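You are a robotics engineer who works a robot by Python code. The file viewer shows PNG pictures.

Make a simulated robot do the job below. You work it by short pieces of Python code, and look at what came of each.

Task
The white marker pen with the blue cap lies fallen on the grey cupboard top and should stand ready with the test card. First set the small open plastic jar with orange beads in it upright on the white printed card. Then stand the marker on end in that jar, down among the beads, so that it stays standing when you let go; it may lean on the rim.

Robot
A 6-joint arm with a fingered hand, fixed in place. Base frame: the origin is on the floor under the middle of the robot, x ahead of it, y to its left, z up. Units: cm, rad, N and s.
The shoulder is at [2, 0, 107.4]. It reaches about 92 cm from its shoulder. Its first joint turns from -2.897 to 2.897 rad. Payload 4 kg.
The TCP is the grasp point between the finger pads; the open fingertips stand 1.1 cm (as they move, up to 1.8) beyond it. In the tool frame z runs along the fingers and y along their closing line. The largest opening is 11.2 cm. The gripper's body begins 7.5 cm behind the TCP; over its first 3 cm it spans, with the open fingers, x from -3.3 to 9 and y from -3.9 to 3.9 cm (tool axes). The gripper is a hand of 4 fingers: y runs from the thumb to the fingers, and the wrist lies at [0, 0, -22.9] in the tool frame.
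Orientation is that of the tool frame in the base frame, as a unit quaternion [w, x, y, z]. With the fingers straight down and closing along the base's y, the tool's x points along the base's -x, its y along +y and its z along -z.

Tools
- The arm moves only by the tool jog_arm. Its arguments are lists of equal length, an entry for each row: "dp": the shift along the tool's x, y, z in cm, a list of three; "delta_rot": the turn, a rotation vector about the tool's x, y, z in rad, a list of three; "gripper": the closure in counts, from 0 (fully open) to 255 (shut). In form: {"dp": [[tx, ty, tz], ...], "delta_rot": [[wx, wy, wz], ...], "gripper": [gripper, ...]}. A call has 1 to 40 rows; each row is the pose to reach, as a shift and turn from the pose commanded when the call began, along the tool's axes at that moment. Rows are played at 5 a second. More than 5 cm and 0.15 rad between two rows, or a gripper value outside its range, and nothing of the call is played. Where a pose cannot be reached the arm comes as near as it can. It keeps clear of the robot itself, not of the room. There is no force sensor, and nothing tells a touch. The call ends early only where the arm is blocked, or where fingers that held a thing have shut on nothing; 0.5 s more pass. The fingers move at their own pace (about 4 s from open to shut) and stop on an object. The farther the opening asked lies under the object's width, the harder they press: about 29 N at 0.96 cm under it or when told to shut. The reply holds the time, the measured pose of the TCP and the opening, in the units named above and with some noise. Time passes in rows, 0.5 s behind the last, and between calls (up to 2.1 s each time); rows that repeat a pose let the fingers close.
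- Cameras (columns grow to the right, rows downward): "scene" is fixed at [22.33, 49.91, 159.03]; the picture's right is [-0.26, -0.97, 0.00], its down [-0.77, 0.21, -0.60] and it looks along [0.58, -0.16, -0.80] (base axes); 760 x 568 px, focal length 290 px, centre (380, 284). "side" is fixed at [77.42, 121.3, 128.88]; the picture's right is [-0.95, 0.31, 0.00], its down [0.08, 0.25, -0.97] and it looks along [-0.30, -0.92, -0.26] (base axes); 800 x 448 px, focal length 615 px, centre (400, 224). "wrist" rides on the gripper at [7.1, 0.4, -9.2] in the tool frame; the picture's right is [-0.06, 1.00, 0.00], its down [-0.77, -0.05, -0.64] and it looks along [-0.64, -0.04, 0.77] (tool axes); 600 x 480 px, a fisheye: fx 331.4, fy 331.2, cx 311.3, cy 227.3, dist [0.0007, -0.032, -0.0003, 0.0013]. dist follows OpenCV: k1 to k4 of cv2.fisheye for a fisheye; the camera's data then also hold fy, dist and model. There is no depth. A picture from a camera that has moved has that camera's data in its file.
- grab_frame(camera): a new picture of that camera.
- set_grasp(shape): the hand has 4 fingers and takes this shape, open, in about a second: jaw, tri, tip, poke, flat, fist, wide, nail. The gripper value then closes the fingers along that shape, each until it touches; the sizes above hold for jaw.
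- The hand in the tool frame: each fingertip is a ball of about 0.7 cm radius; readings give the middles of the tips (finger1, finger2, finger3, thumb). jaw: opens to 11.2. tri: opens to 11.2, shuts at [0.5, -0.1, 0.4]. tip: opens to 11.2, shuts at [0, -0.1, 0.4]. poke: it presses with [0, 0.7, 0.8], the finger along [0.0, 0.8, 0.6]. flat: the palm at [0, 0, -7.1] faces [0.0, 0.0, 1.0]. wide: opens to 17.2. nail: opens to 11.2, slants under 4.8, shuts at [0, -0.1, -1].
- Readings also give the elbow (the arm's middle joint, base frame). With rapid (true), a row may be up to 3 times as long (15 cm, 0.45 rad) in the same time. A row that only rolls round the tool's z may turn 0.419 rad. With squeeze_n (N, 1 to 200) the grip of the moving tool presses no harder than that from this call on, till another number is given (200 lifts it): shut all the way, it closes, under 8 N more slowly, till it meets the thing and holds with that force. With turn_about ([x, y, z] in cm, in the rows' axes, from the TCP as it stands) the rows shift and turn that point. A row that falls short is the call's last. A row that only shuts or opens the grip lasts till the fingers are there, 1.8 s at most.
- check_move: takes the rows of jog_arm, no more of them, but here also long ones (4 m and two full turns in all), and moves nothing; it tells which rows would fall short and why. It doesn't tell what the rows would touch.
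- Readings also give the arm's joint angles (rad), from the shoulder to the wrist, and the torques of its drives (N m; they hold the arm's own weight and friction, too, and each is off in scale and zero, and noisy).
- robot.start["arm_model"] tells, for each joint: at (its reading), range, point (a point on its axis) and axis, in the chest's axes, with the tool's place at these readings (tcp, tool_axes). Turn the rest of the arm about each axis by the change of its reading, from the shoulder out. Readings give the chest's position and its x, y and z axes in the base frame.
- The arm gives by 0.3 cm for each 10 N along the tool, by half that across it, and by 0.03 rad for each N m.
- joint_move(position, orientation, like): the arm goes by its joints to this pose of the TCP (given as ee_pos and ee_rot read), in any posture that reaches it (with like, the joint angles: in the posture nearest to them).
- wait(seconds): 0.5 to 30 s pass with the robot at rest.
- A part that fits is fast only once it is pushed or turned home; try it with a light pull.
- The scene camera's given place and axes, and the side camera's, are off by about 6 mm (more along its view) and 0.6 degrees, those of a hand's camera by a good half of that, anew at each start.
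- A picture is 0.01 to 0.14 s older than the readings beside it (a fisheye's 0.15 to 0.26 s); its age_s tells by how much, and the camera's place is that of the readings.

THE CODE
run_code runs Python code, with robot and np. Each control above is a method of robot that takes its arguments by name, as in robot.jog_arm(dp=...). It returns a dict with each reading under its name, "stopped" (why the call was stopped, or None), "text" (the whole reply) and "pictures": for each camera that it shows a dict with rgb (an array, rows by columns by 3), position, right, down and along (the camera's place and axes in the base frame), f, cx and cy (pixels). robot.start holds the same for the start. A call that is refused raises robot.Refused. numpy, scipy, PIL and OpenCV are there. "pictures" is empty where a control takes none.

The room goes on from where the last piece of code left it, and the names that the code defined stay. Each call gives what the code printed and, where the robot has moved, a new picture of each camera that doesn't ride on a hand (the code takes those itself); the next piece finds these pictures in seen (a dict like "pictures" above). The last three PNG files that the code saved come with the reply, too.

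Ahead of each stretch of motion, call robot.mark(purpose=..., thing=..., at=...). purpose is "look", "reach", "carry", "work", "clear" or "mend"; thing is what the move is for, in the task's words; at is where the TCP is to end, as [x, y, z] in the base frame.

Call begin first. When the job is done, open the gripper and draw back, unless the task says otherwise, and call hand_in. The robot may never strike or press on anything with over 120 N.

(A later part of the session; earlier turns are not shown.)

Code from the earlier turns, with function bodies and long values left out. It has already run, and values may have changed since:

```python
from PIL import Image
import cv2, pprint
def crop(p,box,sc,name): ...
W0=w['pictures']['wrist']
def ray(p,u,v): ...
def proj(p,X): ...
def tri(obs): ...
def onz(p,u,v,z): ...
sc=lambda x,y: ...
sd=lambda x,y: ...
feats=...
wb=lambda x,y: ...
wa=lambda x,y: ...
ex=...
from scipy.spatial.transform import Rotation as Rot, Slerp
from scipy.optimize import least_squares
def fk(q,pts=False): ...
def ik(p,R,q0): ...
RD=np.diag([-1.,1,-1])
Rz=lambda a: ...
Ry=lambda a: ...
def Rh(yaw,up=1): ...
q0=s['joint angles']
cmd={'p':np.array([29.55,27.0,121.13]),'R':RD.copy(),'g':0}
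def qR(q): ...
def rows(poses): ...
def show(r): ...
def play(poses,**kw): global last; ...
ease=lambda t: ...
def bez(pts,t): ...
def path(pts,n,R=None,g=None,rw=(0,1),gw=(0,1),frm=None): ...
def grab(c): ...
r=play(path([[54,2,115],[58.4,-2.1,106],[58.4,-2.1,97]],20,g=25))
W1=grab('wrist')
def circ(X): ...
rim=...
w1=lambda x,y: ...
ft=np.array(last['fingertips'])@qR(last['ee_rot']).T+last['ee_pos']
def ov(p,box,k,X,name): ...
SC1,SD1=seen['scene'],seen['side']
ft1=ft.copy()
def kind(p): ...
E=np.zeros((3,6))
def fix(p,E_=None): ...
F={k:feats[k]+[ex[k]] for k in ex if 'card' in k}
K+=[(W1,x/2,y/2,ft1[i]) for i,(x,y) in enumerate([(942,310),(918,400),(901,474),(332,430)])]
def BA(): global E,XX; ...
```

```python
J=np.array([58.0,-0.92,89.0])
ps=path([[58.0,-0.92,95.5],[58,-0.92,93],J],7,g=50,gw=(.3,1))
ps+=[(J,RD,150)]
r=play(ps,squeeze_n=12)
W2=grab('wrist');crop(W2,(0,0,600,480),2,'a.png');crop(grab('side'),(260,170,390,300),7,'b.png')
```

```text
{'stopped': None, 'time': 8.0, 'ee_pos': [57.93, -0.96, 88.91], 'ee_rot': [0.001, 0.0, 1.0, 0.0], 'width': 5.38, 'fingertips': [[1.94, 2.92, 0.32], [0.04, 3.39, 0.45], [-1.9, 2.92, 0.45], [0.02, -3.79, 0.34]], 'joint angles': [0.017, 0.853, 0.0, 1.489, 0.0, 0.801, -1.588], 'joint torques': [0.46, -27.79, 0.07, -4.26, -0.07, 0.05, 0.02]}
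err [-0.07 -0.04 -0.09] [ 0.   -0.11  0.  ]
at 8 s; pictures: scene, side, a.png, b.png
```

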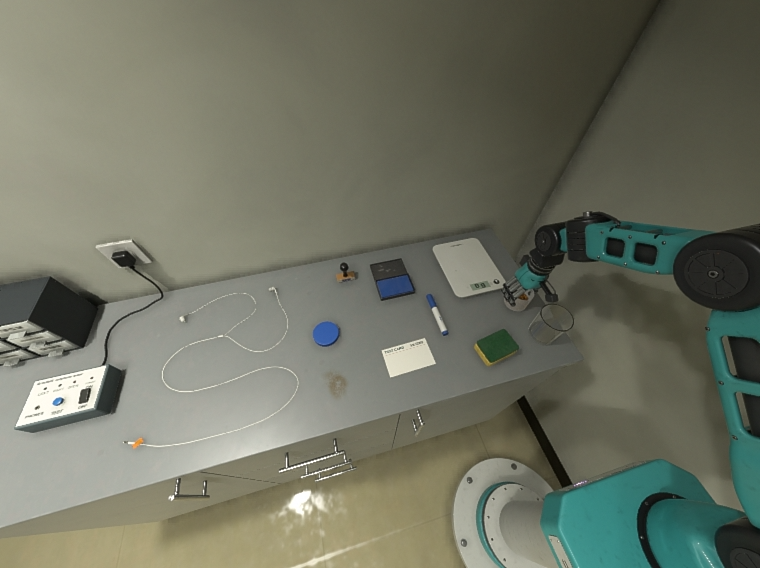

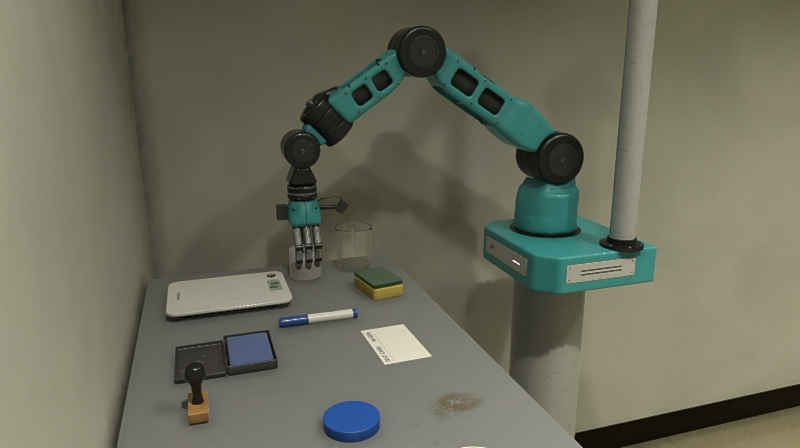

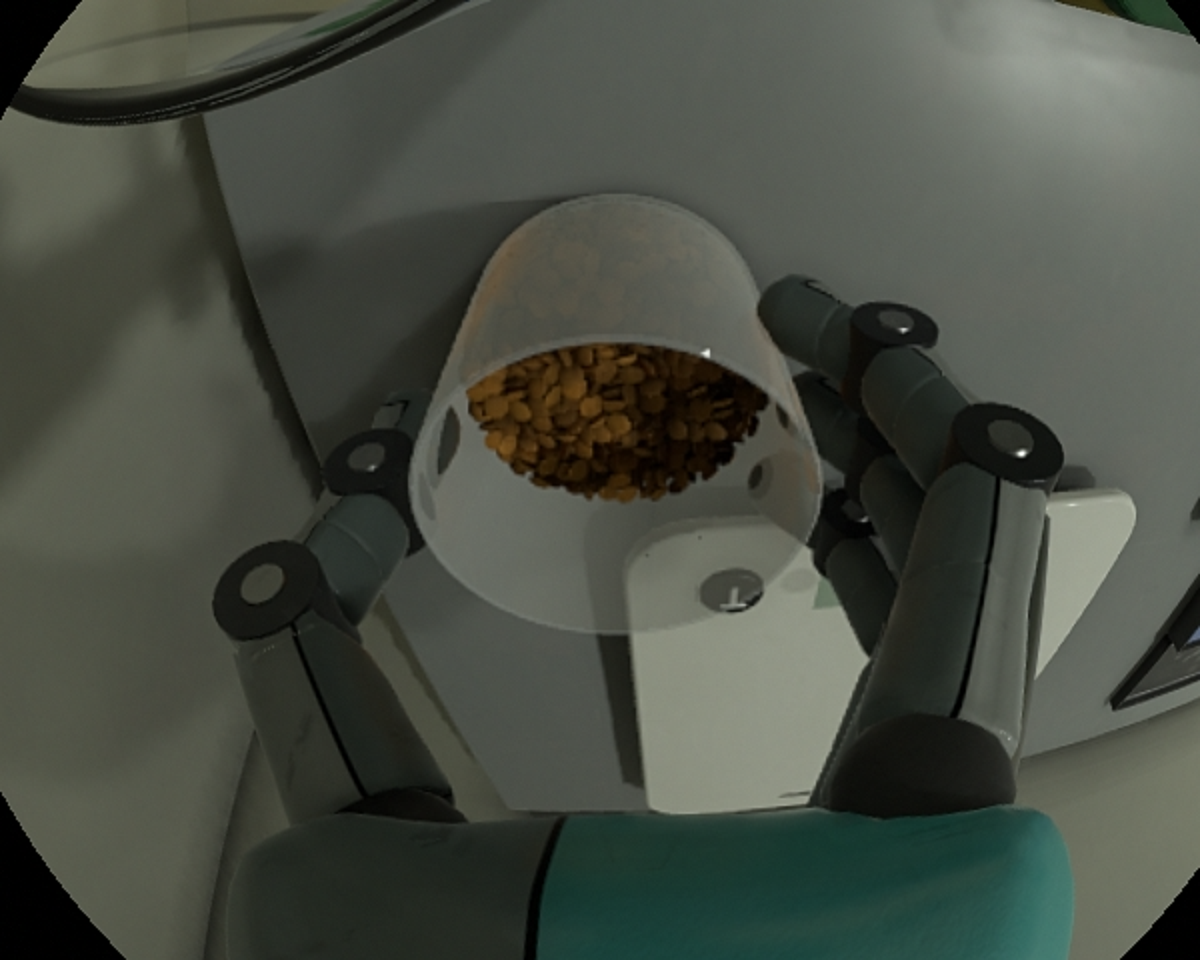

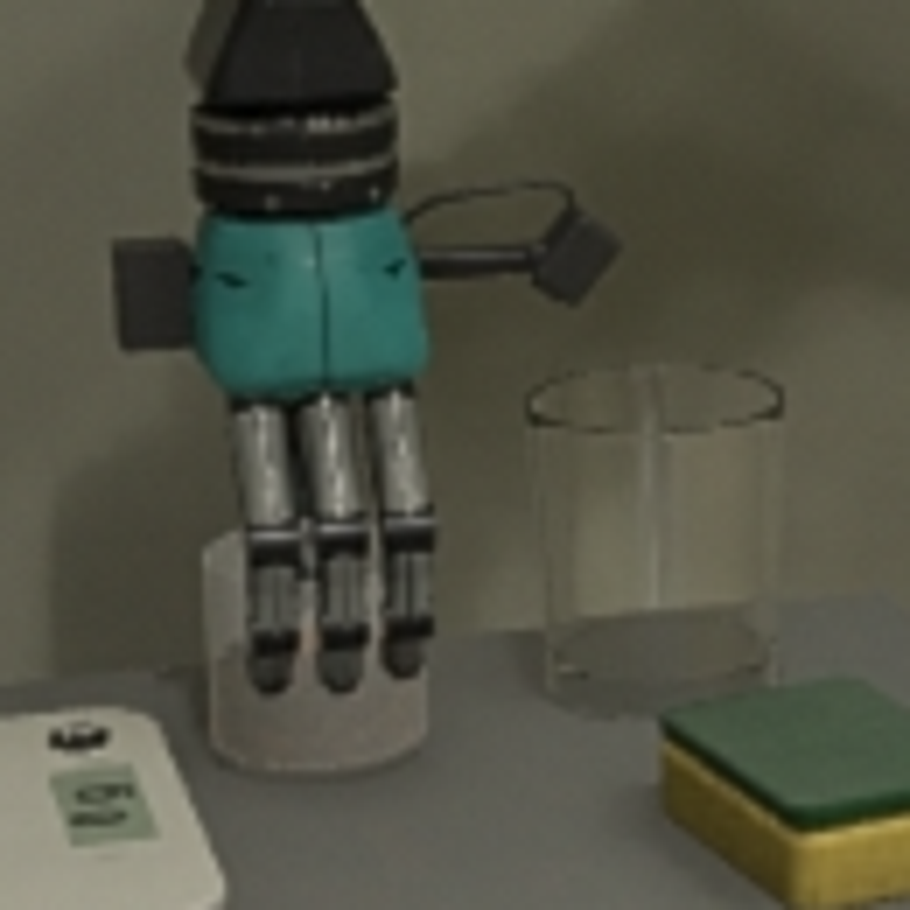

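```python
rim2=[(410,480),(425,420),(470,378),(540,346),(615,335),(700,348),(770,388),(812,445),(822,495),(800,555),(740,605),(615,633),(520,615),(445,565)]
base2=[(497,250),(540,212),(612,193),(680,207),(725,240)]
for z in (90.7,91,91.3): print(z,circ([onz(fix(W2),u/2,v/2,z) for u,v in rim2]),circ([onz(fix(W1),u/2,v/2,z) for u,v in rim]))
print(circ([onz(fix(W2),u/2,v/2,85.05) for u,v in base2]))
C=np.mean([XX[k] for k in XX if 'card' in k],0);print(C)
robot.mark(purpose='carry',thing='small open plastic jar with orange beads',at=[49.85,35.3,89.0])
r=play(path([[58,-0.9,102],[57,4,101],[51,31,101],[49.85,35.3,101],[49.85,35.3,90.6]],26))
W3=grab('wrist');crop(W3,(0,0,600,480),2,'a.png');crop(grab('side'),(320,230,470,380),6,'b.png')
```

```text
90.7 (array([58.46, -1.18]), np.float64(3.36), np.float64(0.032)) (array([58.14, -0.93]), np.float64(3.21), np.float64(0.027))
91 (array([58.16, -1.16]), np.float64(3.23), np.float64(0.03)) (array([58.  , -0.94]), np.float64(3.15), np.float64(0.026))
91.3 (array([57.85, -1.14]), np.float64(3.1), np.float64(0.029)) (array([57.87, -0.96]), np.float64(3.09), np.float64(0.026))
(array([58.11, -1.22]), np.float64(3.2), np.float64(0.001))
[49.86 35.13 85.02]
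{'stopped': None, 'time': 13.6, 'ee_pos': [49.85, 35.4, 90.59], 'ee_rot': [0.001, 0.0, 1.0, 0.0], 'width': 5.4, 'fingertips': [[1.89, 2.77, 0.42], [-0.04, 3.31, 0.52], [-1.9, 2.92, 0.45], [0.02, -3.79, 0.34]], 'joint angles': [-0.635, 0.911, 0.0, 1.292, 0.0, 0.937, -0.935], 'joint torques': [0.52, -29.69, -0.52, -4.69, -0.05, -0.04, -0.05]}
err [ 0.    0.1  -0.01] [ 0.   -0.11  0.  ]
at 14 s; pictures: scene, side, a.png, b.png
```

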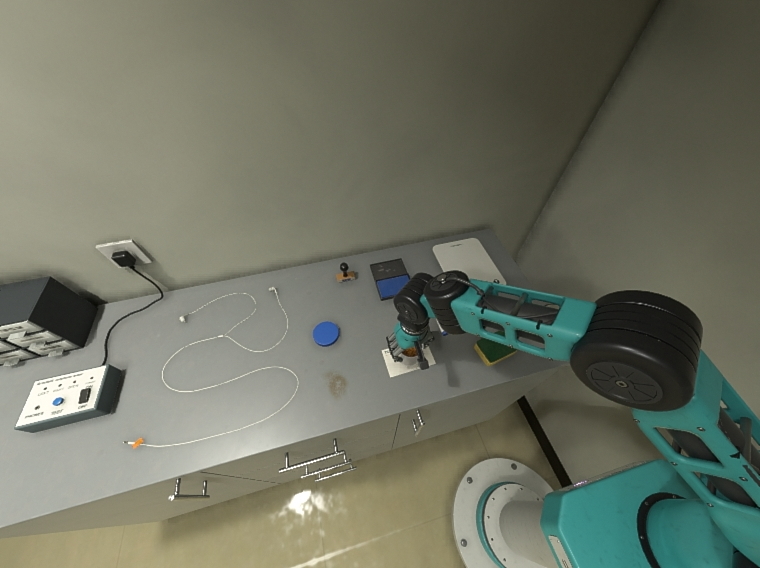

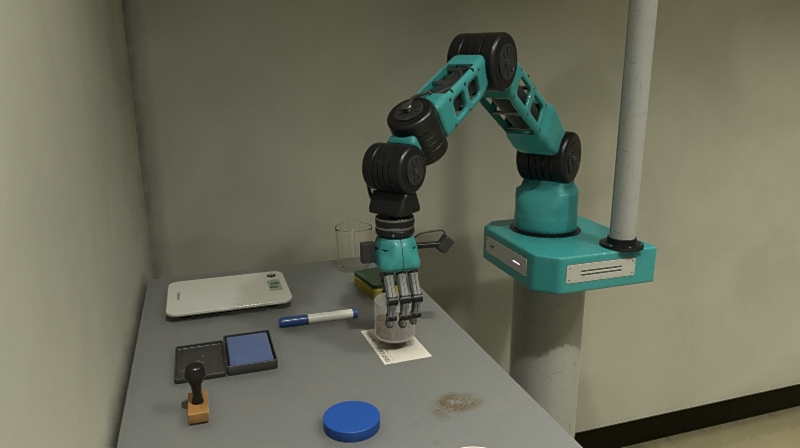

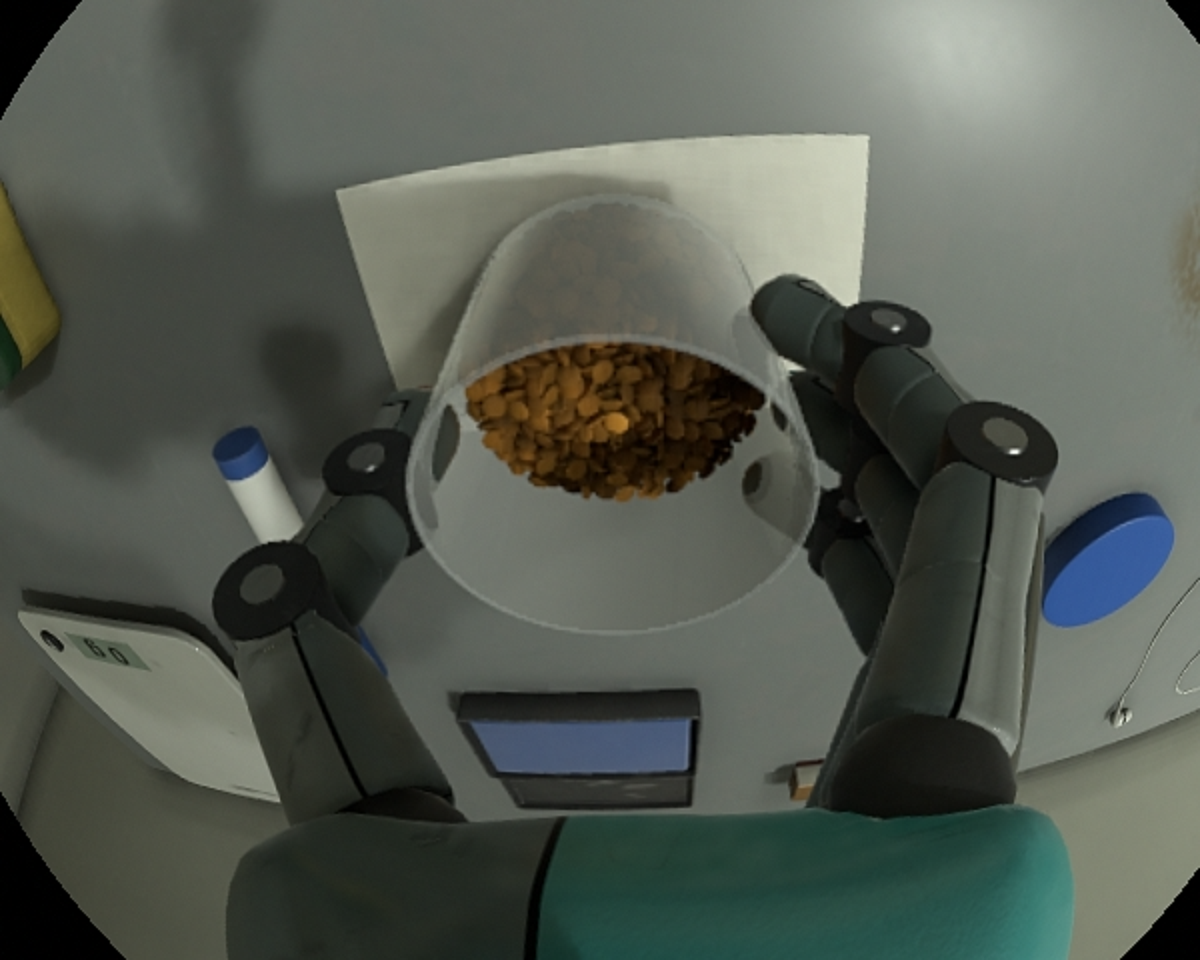

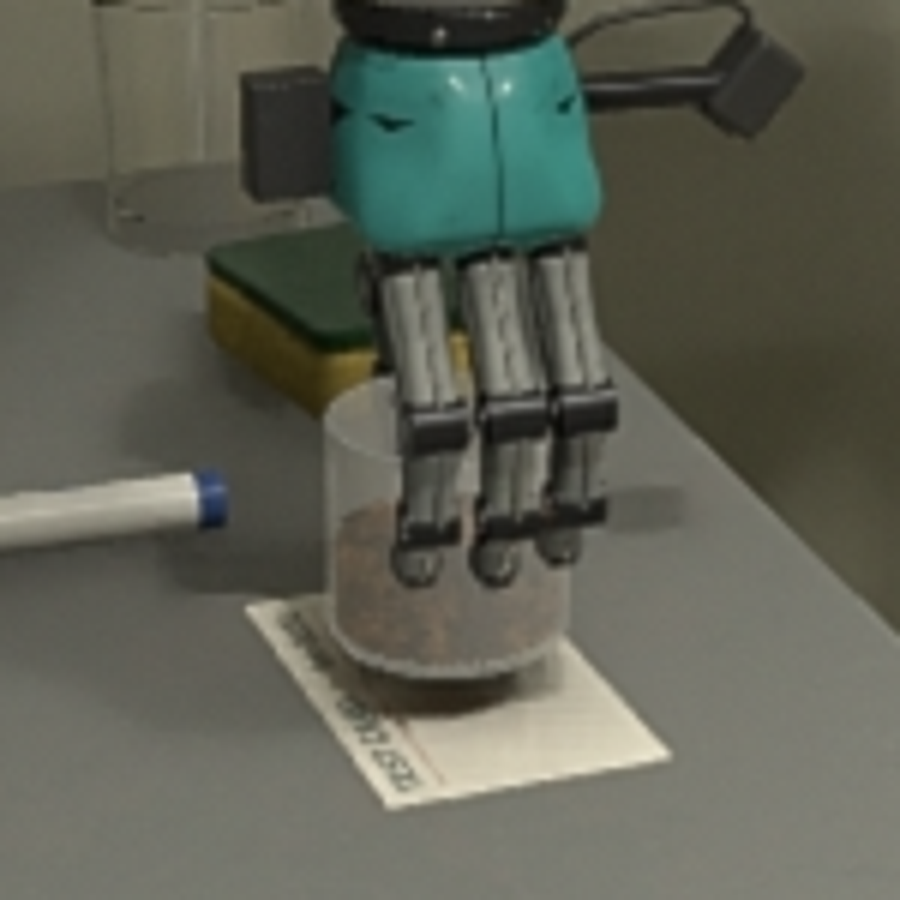

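```python
w3=lambda x,y:(W3,x/2,y/2)
F['card near -y'].append(w3(335,190));F['card near +y'].append(w3(870,135));F['tare']+= [w3(52,640),(W2,731/2,591/2)]
BA()
print(np.mean([XX[k] for k in XX if 'card' in k],0))
print(circ([onz(fix(W3),(u-2)/2,v/2,85.02+1.66) for u,v in base2]))
# stacked side picture of the marker
S=grab('side');S['rgb']=np.mean([grab('side')['rgb'] for i in range(3)],0).astype(np.uint8)
crop(S,(270,295,370,340),14,'a.png');crop(W0,(280,185,325,265),12,'b.png');crop(W1,(555,120,600,215),10,'c.png')
qp,e=ik(np.array([61.5,23.3,86.3]),RD,q0);print('pick',qp,e)
for b in(0,8,12,16,20,25):
  for yaw in(25,36.3,45):
    R=Rz(yaw)@Ry(-90+b)@RD;up=-R[:,0];foot=np.array([49.9,35.1,85.4])
    q,e=ik(foot+9.5*up,R,[-.6,.9,0,2,0,-1,-1.5]);q2,e2=ik(foot+9.5*up+[0,0,8],R,q);print(b,yaw,q,round(e,2),q2,round(e2,2))
```

```text
11.359538767715428 108
[[-0.22  0.07  0.5 ]
 [-0.01 -0.1   0.1 ]
 [-0.07 -0.04 -0.11]] [[-0.21 -0.17  0.13]
 [-0.01  0.29  0.41]
 [-0.2   0.05  0.08]]
card far -y [54.06 28.94 85.05] [[0.0, 0.0], [-0.3, -0.2], [0.1, -0.3]]
card far +y [53.7  41.63 85.05] [[-0.1, 0.1], [0.1, 0.0], [-0.1, 0.2]]
card near +y [46.   41.3  85.05] [[-0.1, -0.2], [0.1, 0.0], [0.0, 0.4], [-0.0, -0.1]]
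card near -y [46.43 28.66 85.06] [[0.0, -0.1], [0.0, 0.1], [-0.0, -0.1], [0.0, 0.0]]
tare [65.38  1.52 86.92] [[-0.2, 1.0], [0.3, 0.1], [0.2, 0.2], [0.1, 0.2], [-0.6, 0.5], [0.1, -1.0]]
tail [53.18 23.24 85.86] [[0.6, 0.4], [-0.6, -0.2], [0.4, -0.2]]
capedge [61.98 23.24 85.97] [[0.1, 0.4], [-0.0, 0.0], [-0.2, -0.8], [0.1, 0.4]]
rim [57.97 -0.95 91.08] [[-0.7, -0.2], [0.4, -0.1], [-0.1, 0.0]]
lcd1 [64.18  4.03 86.79] [[0.1, -0.1], [0.2, -0.0], [-0.3, -0.0]]
lcd2 [66.5   4.05 86.92] [[-0.0, 0.0], [0.0, -0.1], [0.1, 0.1]]
[[-0.0, -0.1], [-0.0, -0.1], [0.8, 0.4], [-1.0, 0.3], [-0.1, 0.4], [1.1, -2.3], [-0.0, 2.1]]
[50.05 35.13 85.05]
(array([50.06, 35.13]), np.float64(3.19), np.float64(0.001))
pick [-0.37  1.1   0.    1.03  0.    1.02 -1.2 ] 8.061981478728954e-11
0 25 [-0.59  1.08  0.    2.17 -0.92 -1.76 -2.48] 0.0 [-0.55  0.94  0.    2.24 -1.3  -1.69 -2.87] 0.0
0 36.3 [-0.63  1.    0.    2.21  0.01 -1.64 -1.56] 0.0 [-0.64  0.77  0.    2.27  0.02 -1.47 -1.56] 0.0
0 45 [-0.68  1.06  0.    2.18  0.77 -1.72 -0.81] 0.0 [-0.73  0.91  0.    2.25  1.19 -1.63 -0.38] 0.0
8 25 [-0.94  1.1   0.    2.13  1.45 -1.07 -0.06] 0.0 [-0.92  0.81  0.    2.19  1.05 -1.02 -0.52] 0.0
8 36.3 [-0.65  0.92  0.    2.18  0.07 -1.39 -1.5 ] 0.0 [-0.63  0.7   0.    2.22 -0.01 -1.22 -1.58] 0.0
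8 45 [-0.35  1.08  0.    2.14 -1.38 -1.13 -3.  ] 0.29 [-0.38  0.79  0.    2.2  -0.96 -1.08 -2.53] 0.0
12 25 [-0.91  1.    0.    2.12  1.1  -1.05 -0.42] 0.0 [-0.87  0.74  0.    2.16  0.78 -0.95 -0.79] 0.0
12 36.3 [-0.63  0.88  0.    2.16 -0.02 -1.27 -1.59] 0.0 [-0.63  0.67  0.    2.19 -0.01 -1.08 -1.58] 0.0
12 45 [-0.38  0.99  0.    2.13 -1.03 -1.11 -2.64] 0.0 [-0.43  0.72  0.    2.17 -0.67 -0.99 -2.24] 0.0
16 25 [-0.87  0.92  0.    2.1   0.82 -0.99 -0.72] 0.0 [-0.83  0.69  0.    2.13  0.6  -0.85 -0.98] 0.0
16 36.3 [-0.63  0.85  0.    2.13 -0.01 -1.14 -1.58] 0.0 [-0.63  0.65  0.    2.15 -0.   -0.95 -1.57] 0.0
16 45 [-0.43  0.91  0.    2.11 -0.71 -1.04 -2.31] 0.0 [-0.47  0.68  0.    2.14 -0.5  -0.89 -2.06] 0.0
20 25 [-0.83  0.87  0.    2.07  0.61 -0.9  -0.93] 0.0 [-0.8   0.66  0.    2.09  0.48 -0.75 -1.1 ] 0.0
20 36.3 [-0.63  0.83  0.    2.1  -0.   -1.01 -1.58] 0.0 [-0.63  0.63  0.    2.11 -0.   -0.82 -1.57] 0.0
20 45 [-0.47  0.86  0.    2.08 -0.51 -0.94 -2.11] 0.0 [-0.49  0.65  0.    2.1  -0.39 -0.78 -1.95] 0.0
25 25 [-0.79  0.83  0.    2.03  0.45 -0.77 -1.09] 0.0 [-0.77  0.64  0.    2.03  0.37 -0.6  -1.2 ] 0.0
25 36.3 [-0.63  0.81  0.    2.05 -0.   -0.85 -1.57] 0.0 [-0.63  0.62  0.    2.05 -0.   -0.66 -1.57] 0.0
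25 45 [-0.51  0.82  0.    2.04 -0.36 -0.8  -1.96] 0.0 [-0.52  0.63  0.    2.04 -0.3  -0.63 -1.86] 0.0
at 14 s; pictures: a.png, b.png, c.png
```

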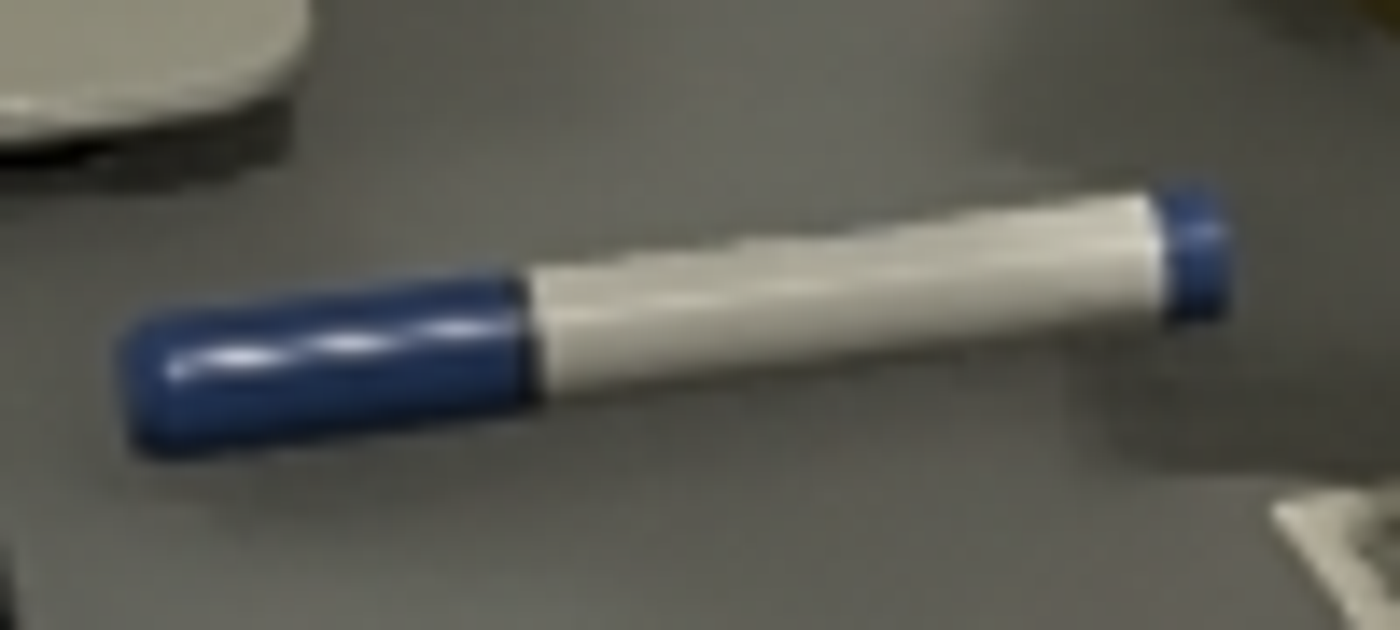

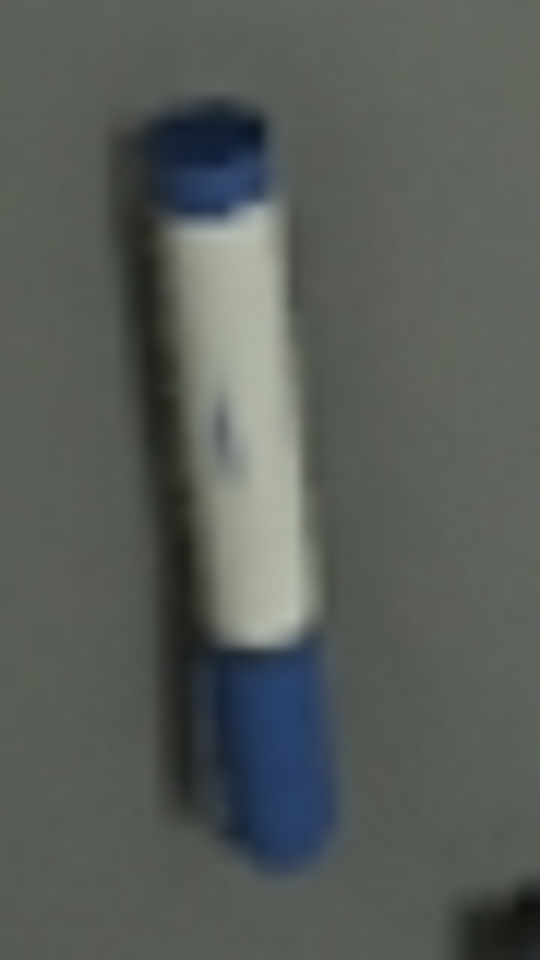

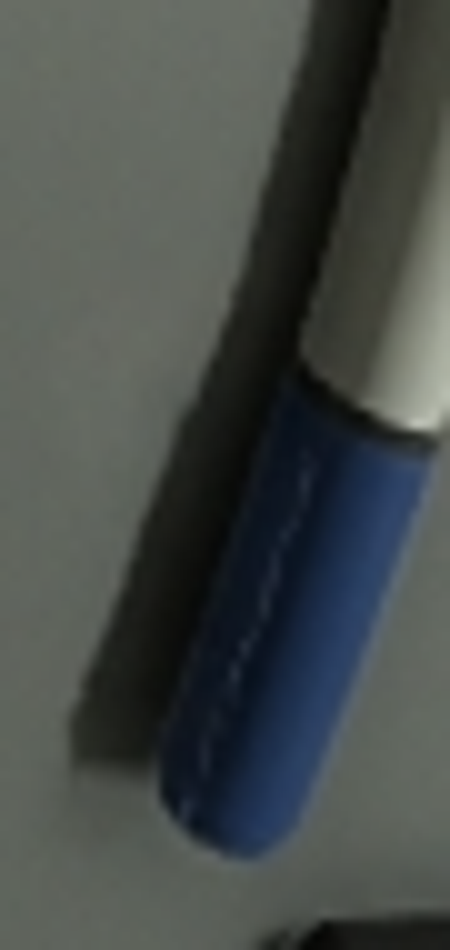

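```python
ps=path([[49.85,35.3,88.88]],5)
r=play(ps)
robot.mark(purpose='clear',thing='small open plastic jar with orange beads',at=[49.85,35.3,88.9])
r=play([(cmd['p'],RD,45)])
W4=grab('wrist');crop(W4,(0,0,600,480),2,'b.png')
assert r['width']>8.3
robot.mark(purpose='reach',thing='white marker pen with the blue cap',at=[63.2,23.25,86.35])
ps=path([[49.85,35.3,99],[50.5,34.8,100],[62,24.3,99],[63.2,23.25,96],[63.2,23.25,90.3]],16,g=150,gw=(.4,.95))
print(np.array([p for p,_,_ in ps]))
r=play(ps)
W5=grab('wrist');crop(W5,(0,0,600,480),2,'a.png');crop(grab('side'),(250,230,450,380),6,'c.png')
```

```text
{'stopped': None, 'time': 14.9, 'ee_pos': [50.05, 35.35, 89.02], 'ee_rot': [0.001, 0.0, 1.0, 0.001], 'width': 5.4, 'fingertips': [[1.89, 2.77, 0.42], [-0.04, 3.31, 0.52], [-1.9, 2.92, 0.45], [0.02, -3.79, 0.34]], 'joint angles': [-0.635, 0.934, 0.0, 1.3, 0.0, 0.908, -0.935], 'joint torques': [-0.07, -27.62, -0.2, -4.53, -0.23, -0.01, 0.04]}
err [0.2  0.05 0.14] [ 0.11 -0.11  0.  ]
{'stopped': None, 'time': 16.7, 'ee_pos': [49.84, 35.41, 88.9], 'ee_rot': [0.001, 0.0, 1.0, 0.0], 'width': 9.31, 'fingertips': [[1.88, 5.25, 0.54], [-0.03, 5.31, 0.49], [-1.89, 5.3, 0.49], [0.1, -5.51, 0.31]], 'joint angles': [-0.635, 0.935, 0.0, 1.3, 0.0, 0.906, -0.935], 'joint torques': [0.53, -29.99, 0.02, -4.62, -0.05, 0.02, 0.01]}
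err [-0.01  0.11  0.02] [ 0.   -0.11  0.  ]
[[49.85 35.3  89.16]
 [49.85 35.3  89.99]
 [49.88 35.27 91.35]
 [50.01 35.16 93.16]
 [50.46 34.76 95.29]
 [51.67 33.68 97.19]
 [53.56 31.97 98.14]
 [55.68 30.06 98.32]
 [57.77 28.16 97.97]
 [59.73 26.39 97.21]
 [61.38 24.9  96.01]
 [62.51 23.87 94.42]
 [63.03 23.4  92.75]
 [63.17 23.27 91.41]
 [63.2  23.25 90.58]
 [63.2  23.25 90.3 ]]
{'stopped': None, 'time': 20.5, 'ee_pos': [63.27, 23.26, 90.51], 'ee_rot': [0.001, 0.0, 1.0, 0.0], 'width': 4.64, 'fingertips': [[1.98, 3.15, 0.56], [0.0, 3.16, 0.41], [-1.95, 2.86, 0.36], [-0.04, -3.06, 0.37]], 'joint angles': [-0.361, 1.101, 0.0, 0.873, 0.0, 1.168, -1.21], 'joint torques': [0.33, -32.72, -0.36, -5.31, -0.07, 0.08, -0.01]}
err [0.07 0.01 0.21] [ 0.   -0.11  0.  ]
at 21 s; pictures: scene, side, b.png, a.png, c.png
```

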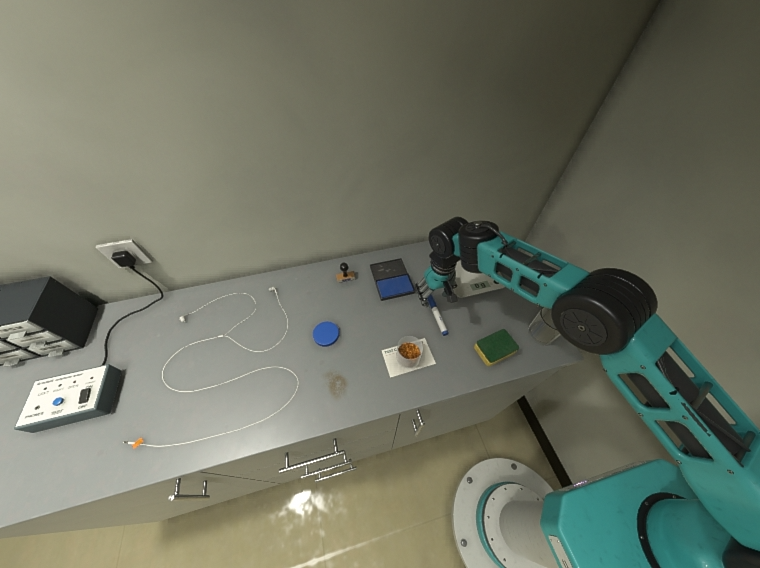

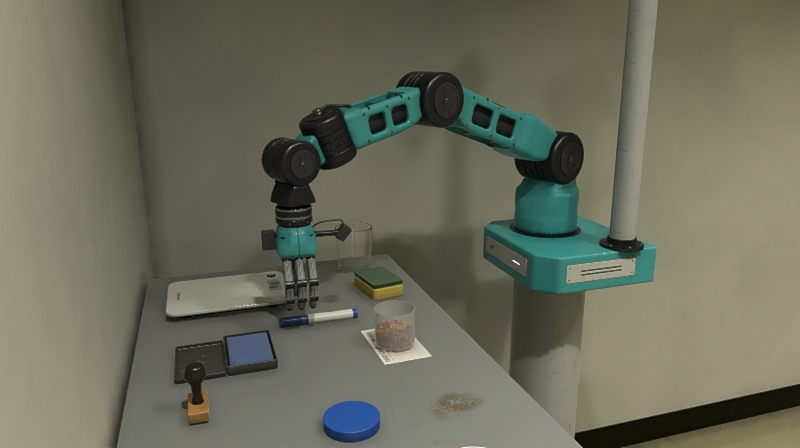

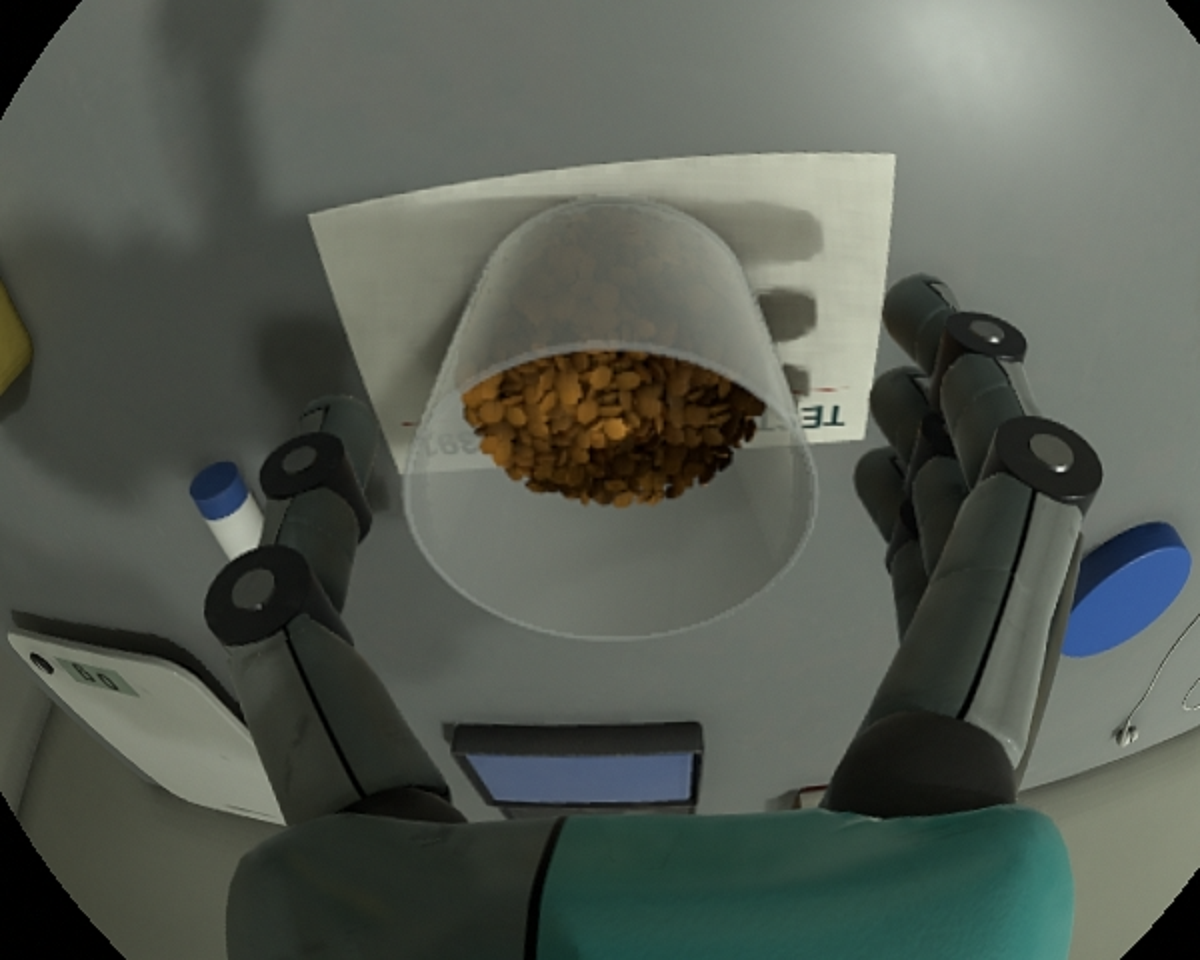

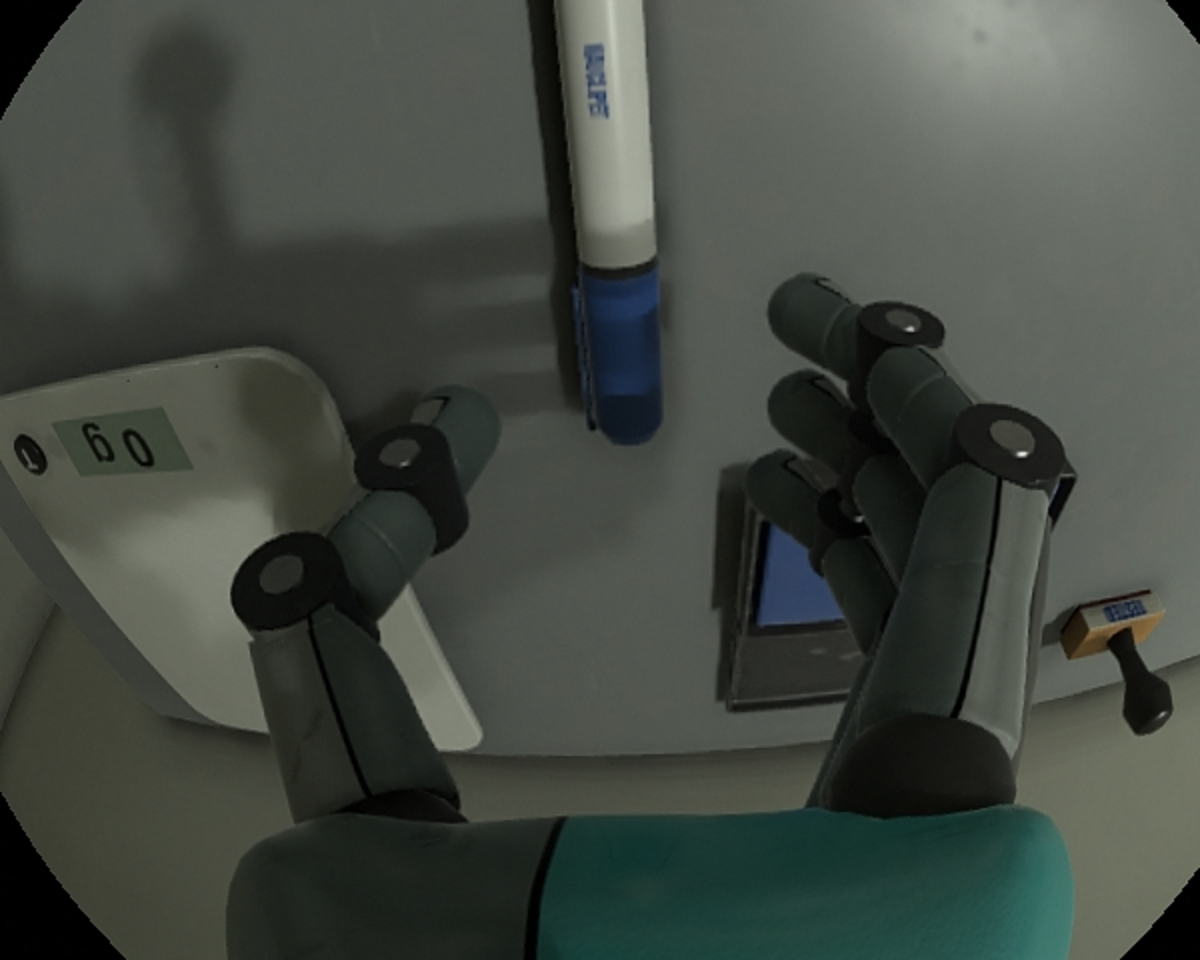

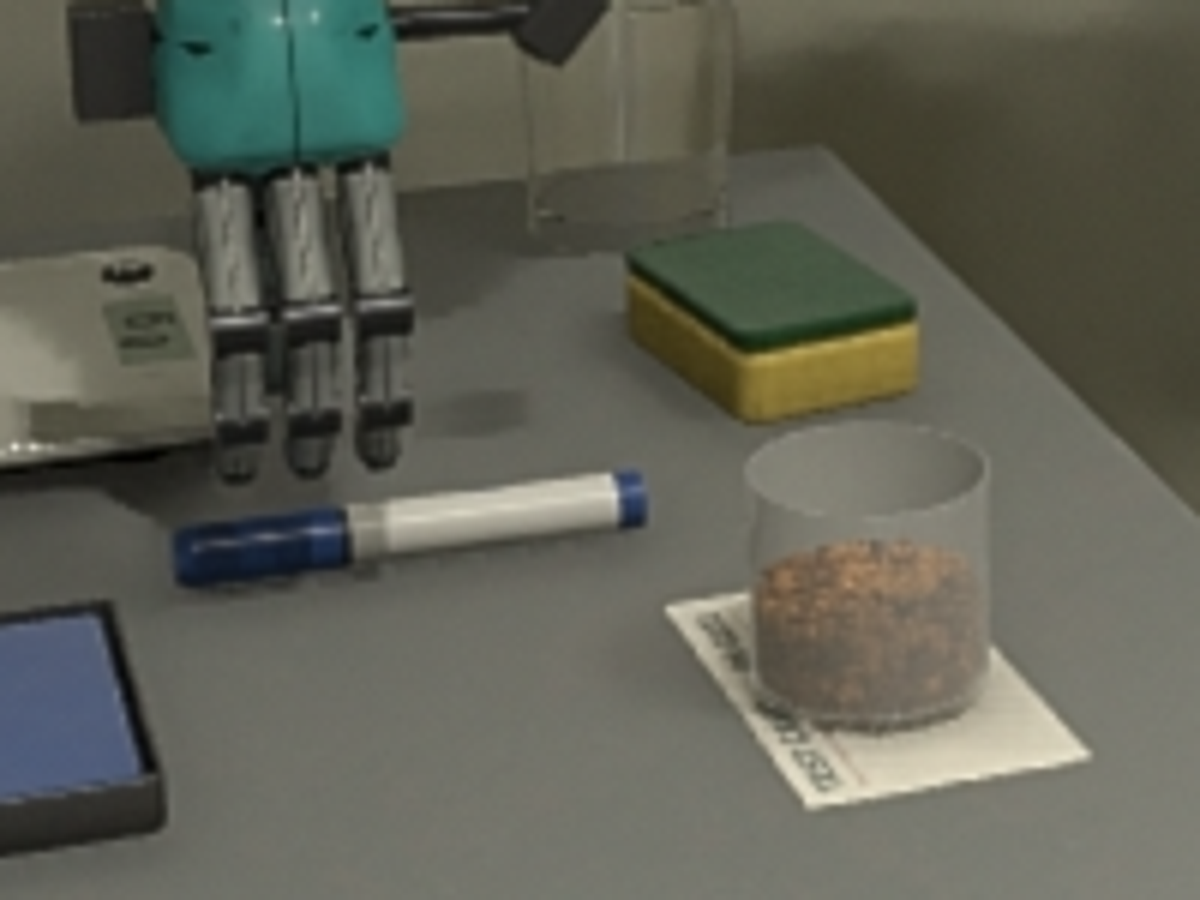

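```python
rr=robot.grab_frame(camera='wrist');W5=rr['pictures']['wrist'];print({k:v for k,v in rr.items() if k in('ee_pos','time','fingertips')},W5['position'])
for a,b in [((556,10),(643,10)),((570,150),(652,150)),((579,250),(657,250)),((581,285),(659,280)),((596,410),(663,408))]:
    A,B=onz(fix(W5),a[0]/2,a[1]/2,85.92),onz(fix(W5),b[0]/2,b[1]/2,85.92);print((A+B)/2,np.linalg.norm(A-B))
print('clip',onz(fix(W5),574/2,288/2,85.9),onz(fix(W5),589/2,428/2,85.9))
print(tri([(fix(p),u,v) for p,u,v in [(W5,618/2,255/2)]+F['capedge']]))
rim4=[(404,490),(420,428),(465,384),(540,352),(610,341),(700,355),(765,394),(808,450),(818,500),(797,560),(738,610),(612,639),(518,621),(440,570)]
print(circ([onz(fix(W4),u/2,v/2,91.08) for u,v in rim4]))
crop(W5,(260,100,360,240),8,'a.png')
```

```text
{} [56.19 23.64 99.6 ]
[56.39 23.15 85.92] 1.6845395652462014
[59.42 23.16 85.92] 1.6934541895743378
[61.74 23.15 85.92] 1.7241378885438186
[62.55 23.13 85.92] 1.774611443828693
[66.13 23.14 85.92] 1.722579398533208
clip [62.62 22.08 85.9 ] [66.7  22.04 85.9 ]
(array([61.98, 23.22, 86.  ]), [array([2., 3.]), array([0.2, 0.3]), array([-0.1, -0.2]), array([-0.3, -0.7]), array([0.2, 0.6])])
(array([50.2 , 35.18]), np.float64(3.27), np.float64(0.027))
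at 21 s; pictures: a.png
```

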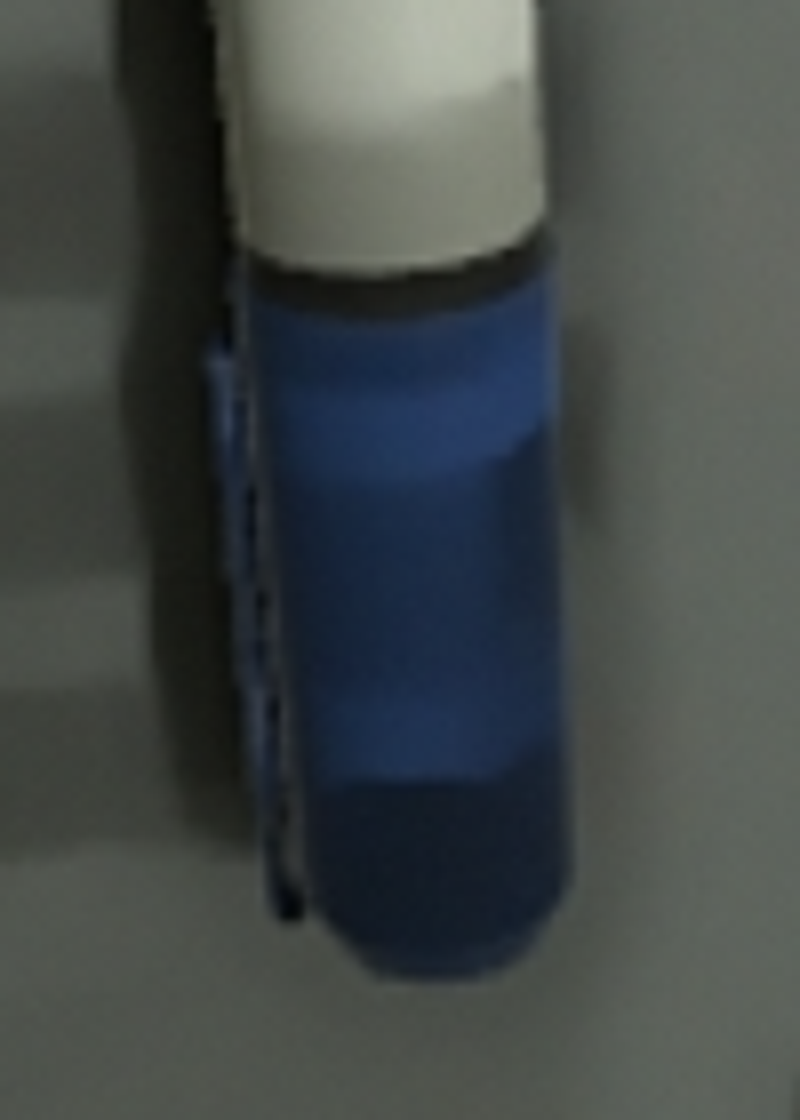

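```python
M=np.array([63.3,23.13,86.25])
ps=path([M],6,g=175)+[(M,RD,255)]
r=play(ps,squeeze_n=18)
W6=grab('wrist');crop(W6,(0,0,600,480),2,'a.png');crop(grab('side'),(250,260,390,360),8,'c.png')
```

```text
{'stopped': None, 'time': 23.6, 'ee_pos': [63.29, 23.11, 86.27], 'ee_rot': [0.001, 0.0, 1.0, 0.0], 'width': 1.61, 'fingertips': [[1.87, 1.37, 0.42], [-0.01, 1.39, 0.41], [-1.87, 1.31, 0.36], [0.0, -1.26, 0.28]], 'joint angles': [-0.36, 1.154, 0.0, 0.899, 0.0, 1.089, -1.211], 'joint torques': [0.23, -32.94, -0.01, -5.04, -0.07, 0.02, -0.03]}
err [-0.01 -0.02  0.02] [ 0.   -0.11  0.  ]
at 24 s; pictures: scene, side, a.png, c.png
```

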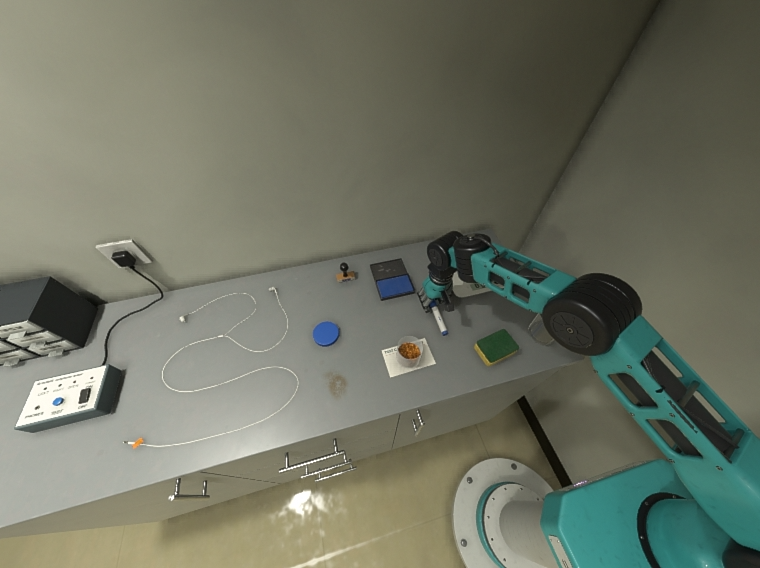

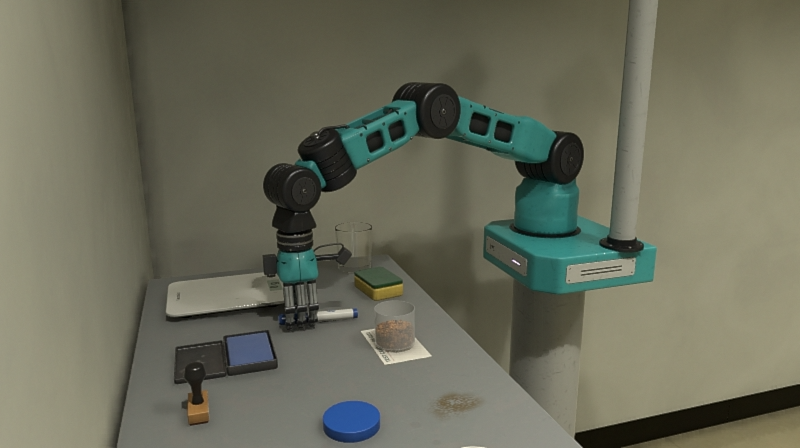

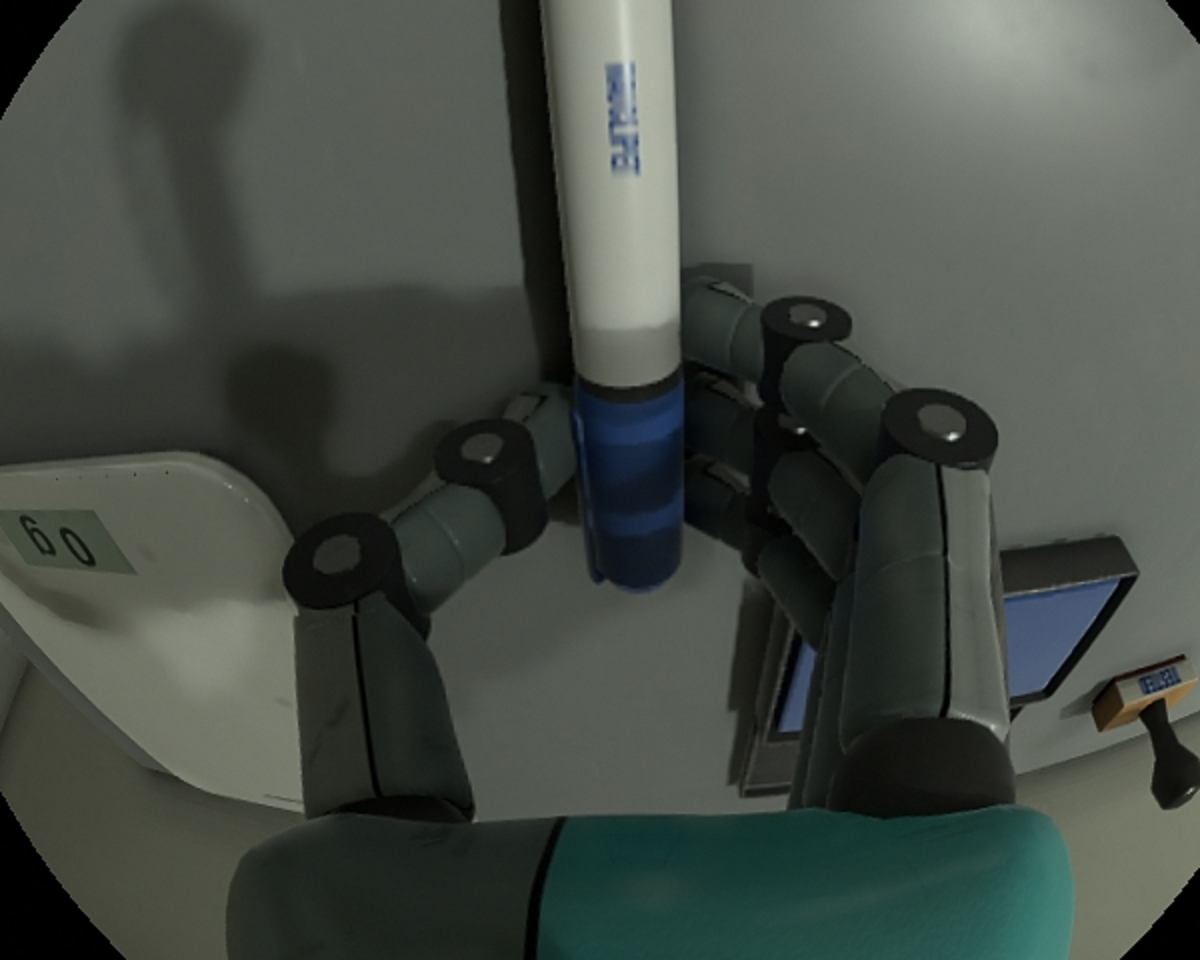

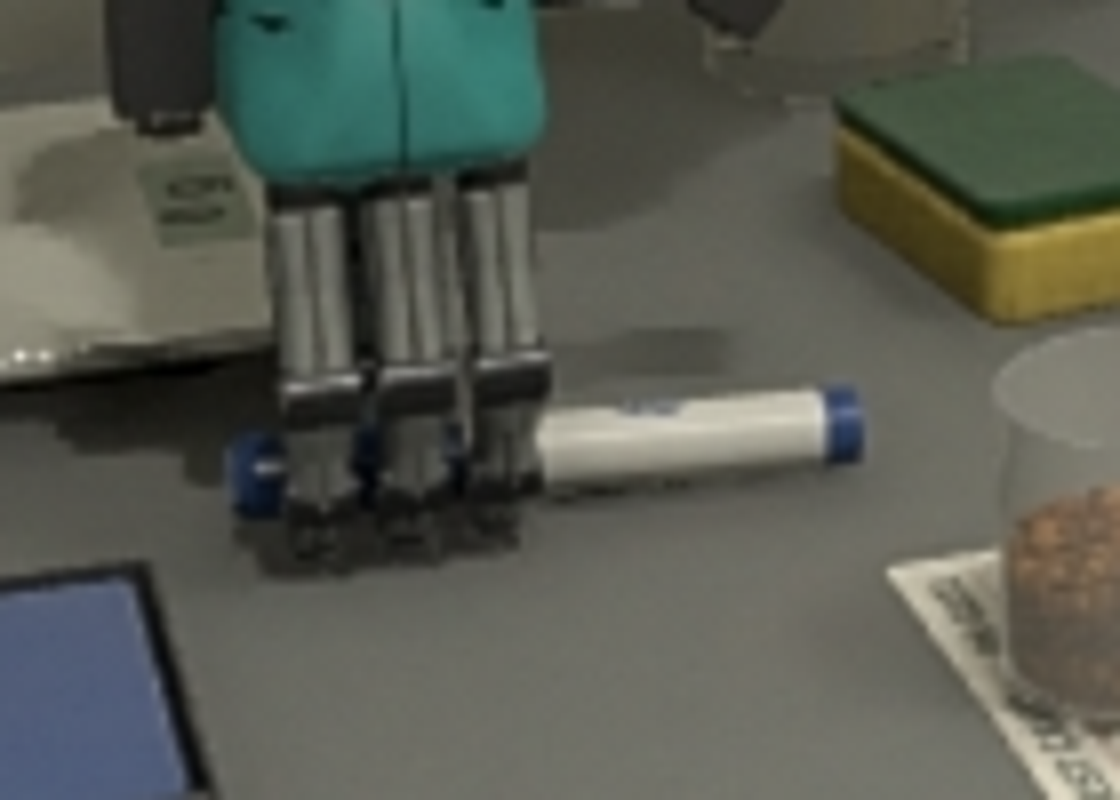

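```python
JC=np.array([50.17,35.17,85.05]);yaw=np.degrees(np.arctan2(JC[1],JC[0]-2));rad=Rz(yaw)[:,0]
foot_t=np.array([10.1,0.05,0.3]);RI=Rz(yaw)@Ry(-70)@RD
f0=cmd['p']+RD@foot_t;f1=JC+.5*rad+[0,0,8]
ps=path([f0+[0,0,7],f0+[-.5,2,11],f1+[0,0,3.5],f1],24,R=RI,rw=(.12,.97),frm=(f0,RD,255))
ps=[(p-R@foot_t,R,g) for p,R,g in ps]
q=last['joint angles']
for p,R,g in ps[1::2]:
    q,e=ik(p,R,q);print(p,p+R@foot_t,q,round(e,2))
c=robot.check_move(**rows(ps));print(c['text'])
fin=JC+.05*rad+[0,0,.48]-RI@foot_t;print(fin)
```

```text
[63.3  23.13 86.59] [53.2  23.18 86.29] [-0.36  1.15  0.    0.89  0.    1.1  -1.21] 0.0
[63.29 23.2  87.67] [53.19 23.21 87.28] [-0.36  1.13  0.    0.91  0.    1.1  -1.21] 0.0
[63.21 23.61 89.83] [53.16 23.36 88.86] [-0.37  1.05  0.    1.    0.01  1.02 -1.24] 0.0
[62.91 24.54 92.91] [53.05 23.84 90.85] [-0.39  0.94  0.    1.16  0.01  0.86 -1.27] 0.0
[62.19 26.21 96.45] [52.79 24.99 92.93] [-0.41  0.81  0.    1.33  0.01  0.66 -1.31] 0.0
[60.9  28.63 99.68] [52.37 26.94 94.54] [-0.46  0.7   0.    1.52  0.01  0.41 -1.36] 0.0
[ 59.16  31.33 102.04] [51.86 29.32 95.35] [-0.51  0.62  0.    1.69  0.02  0.13 -1.4 ] 0.0
[ 57.23  33.79 103.41] [51.37 31.66 95.46] [-0.56  0.57  0.    1.84  0.03 -0.16 -1.44] 0.0
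[ 55.42  35.71 103.86] [50.96 33.63 95.04] [-0.6   0.57  0.    1.96  0.03 -0.42 -1.48] 0.0
[ 54.04  36.9  103.56] [50.68 34.94 94.23] [-0.63  0.6   0.    2.03  0.02 -0.64 -1.52] 0.0
[ 53.29  37.28 102.94] [50.58 35.43 93.39] [-0.63  0.63  0.    2.08  0.   -0.77 -1.56] 0.0
[ 53.17  37.3  102.64] [50.57 35.46 93.05] [-0.63  0.64  0.    2.08 -0.   -0.8  -1.57] 0.0
every row is in reach
fingertips at the last pose, as now bent (base frame): [[52.1, 38.2, 100.7], [52.6, 38.6, 102.5], [53.2, 38.9, 104.3], [54.1, 36.3, 102.6]]
[52.8  37.03 95.12]
at 24 s; pictures: scene, side
```

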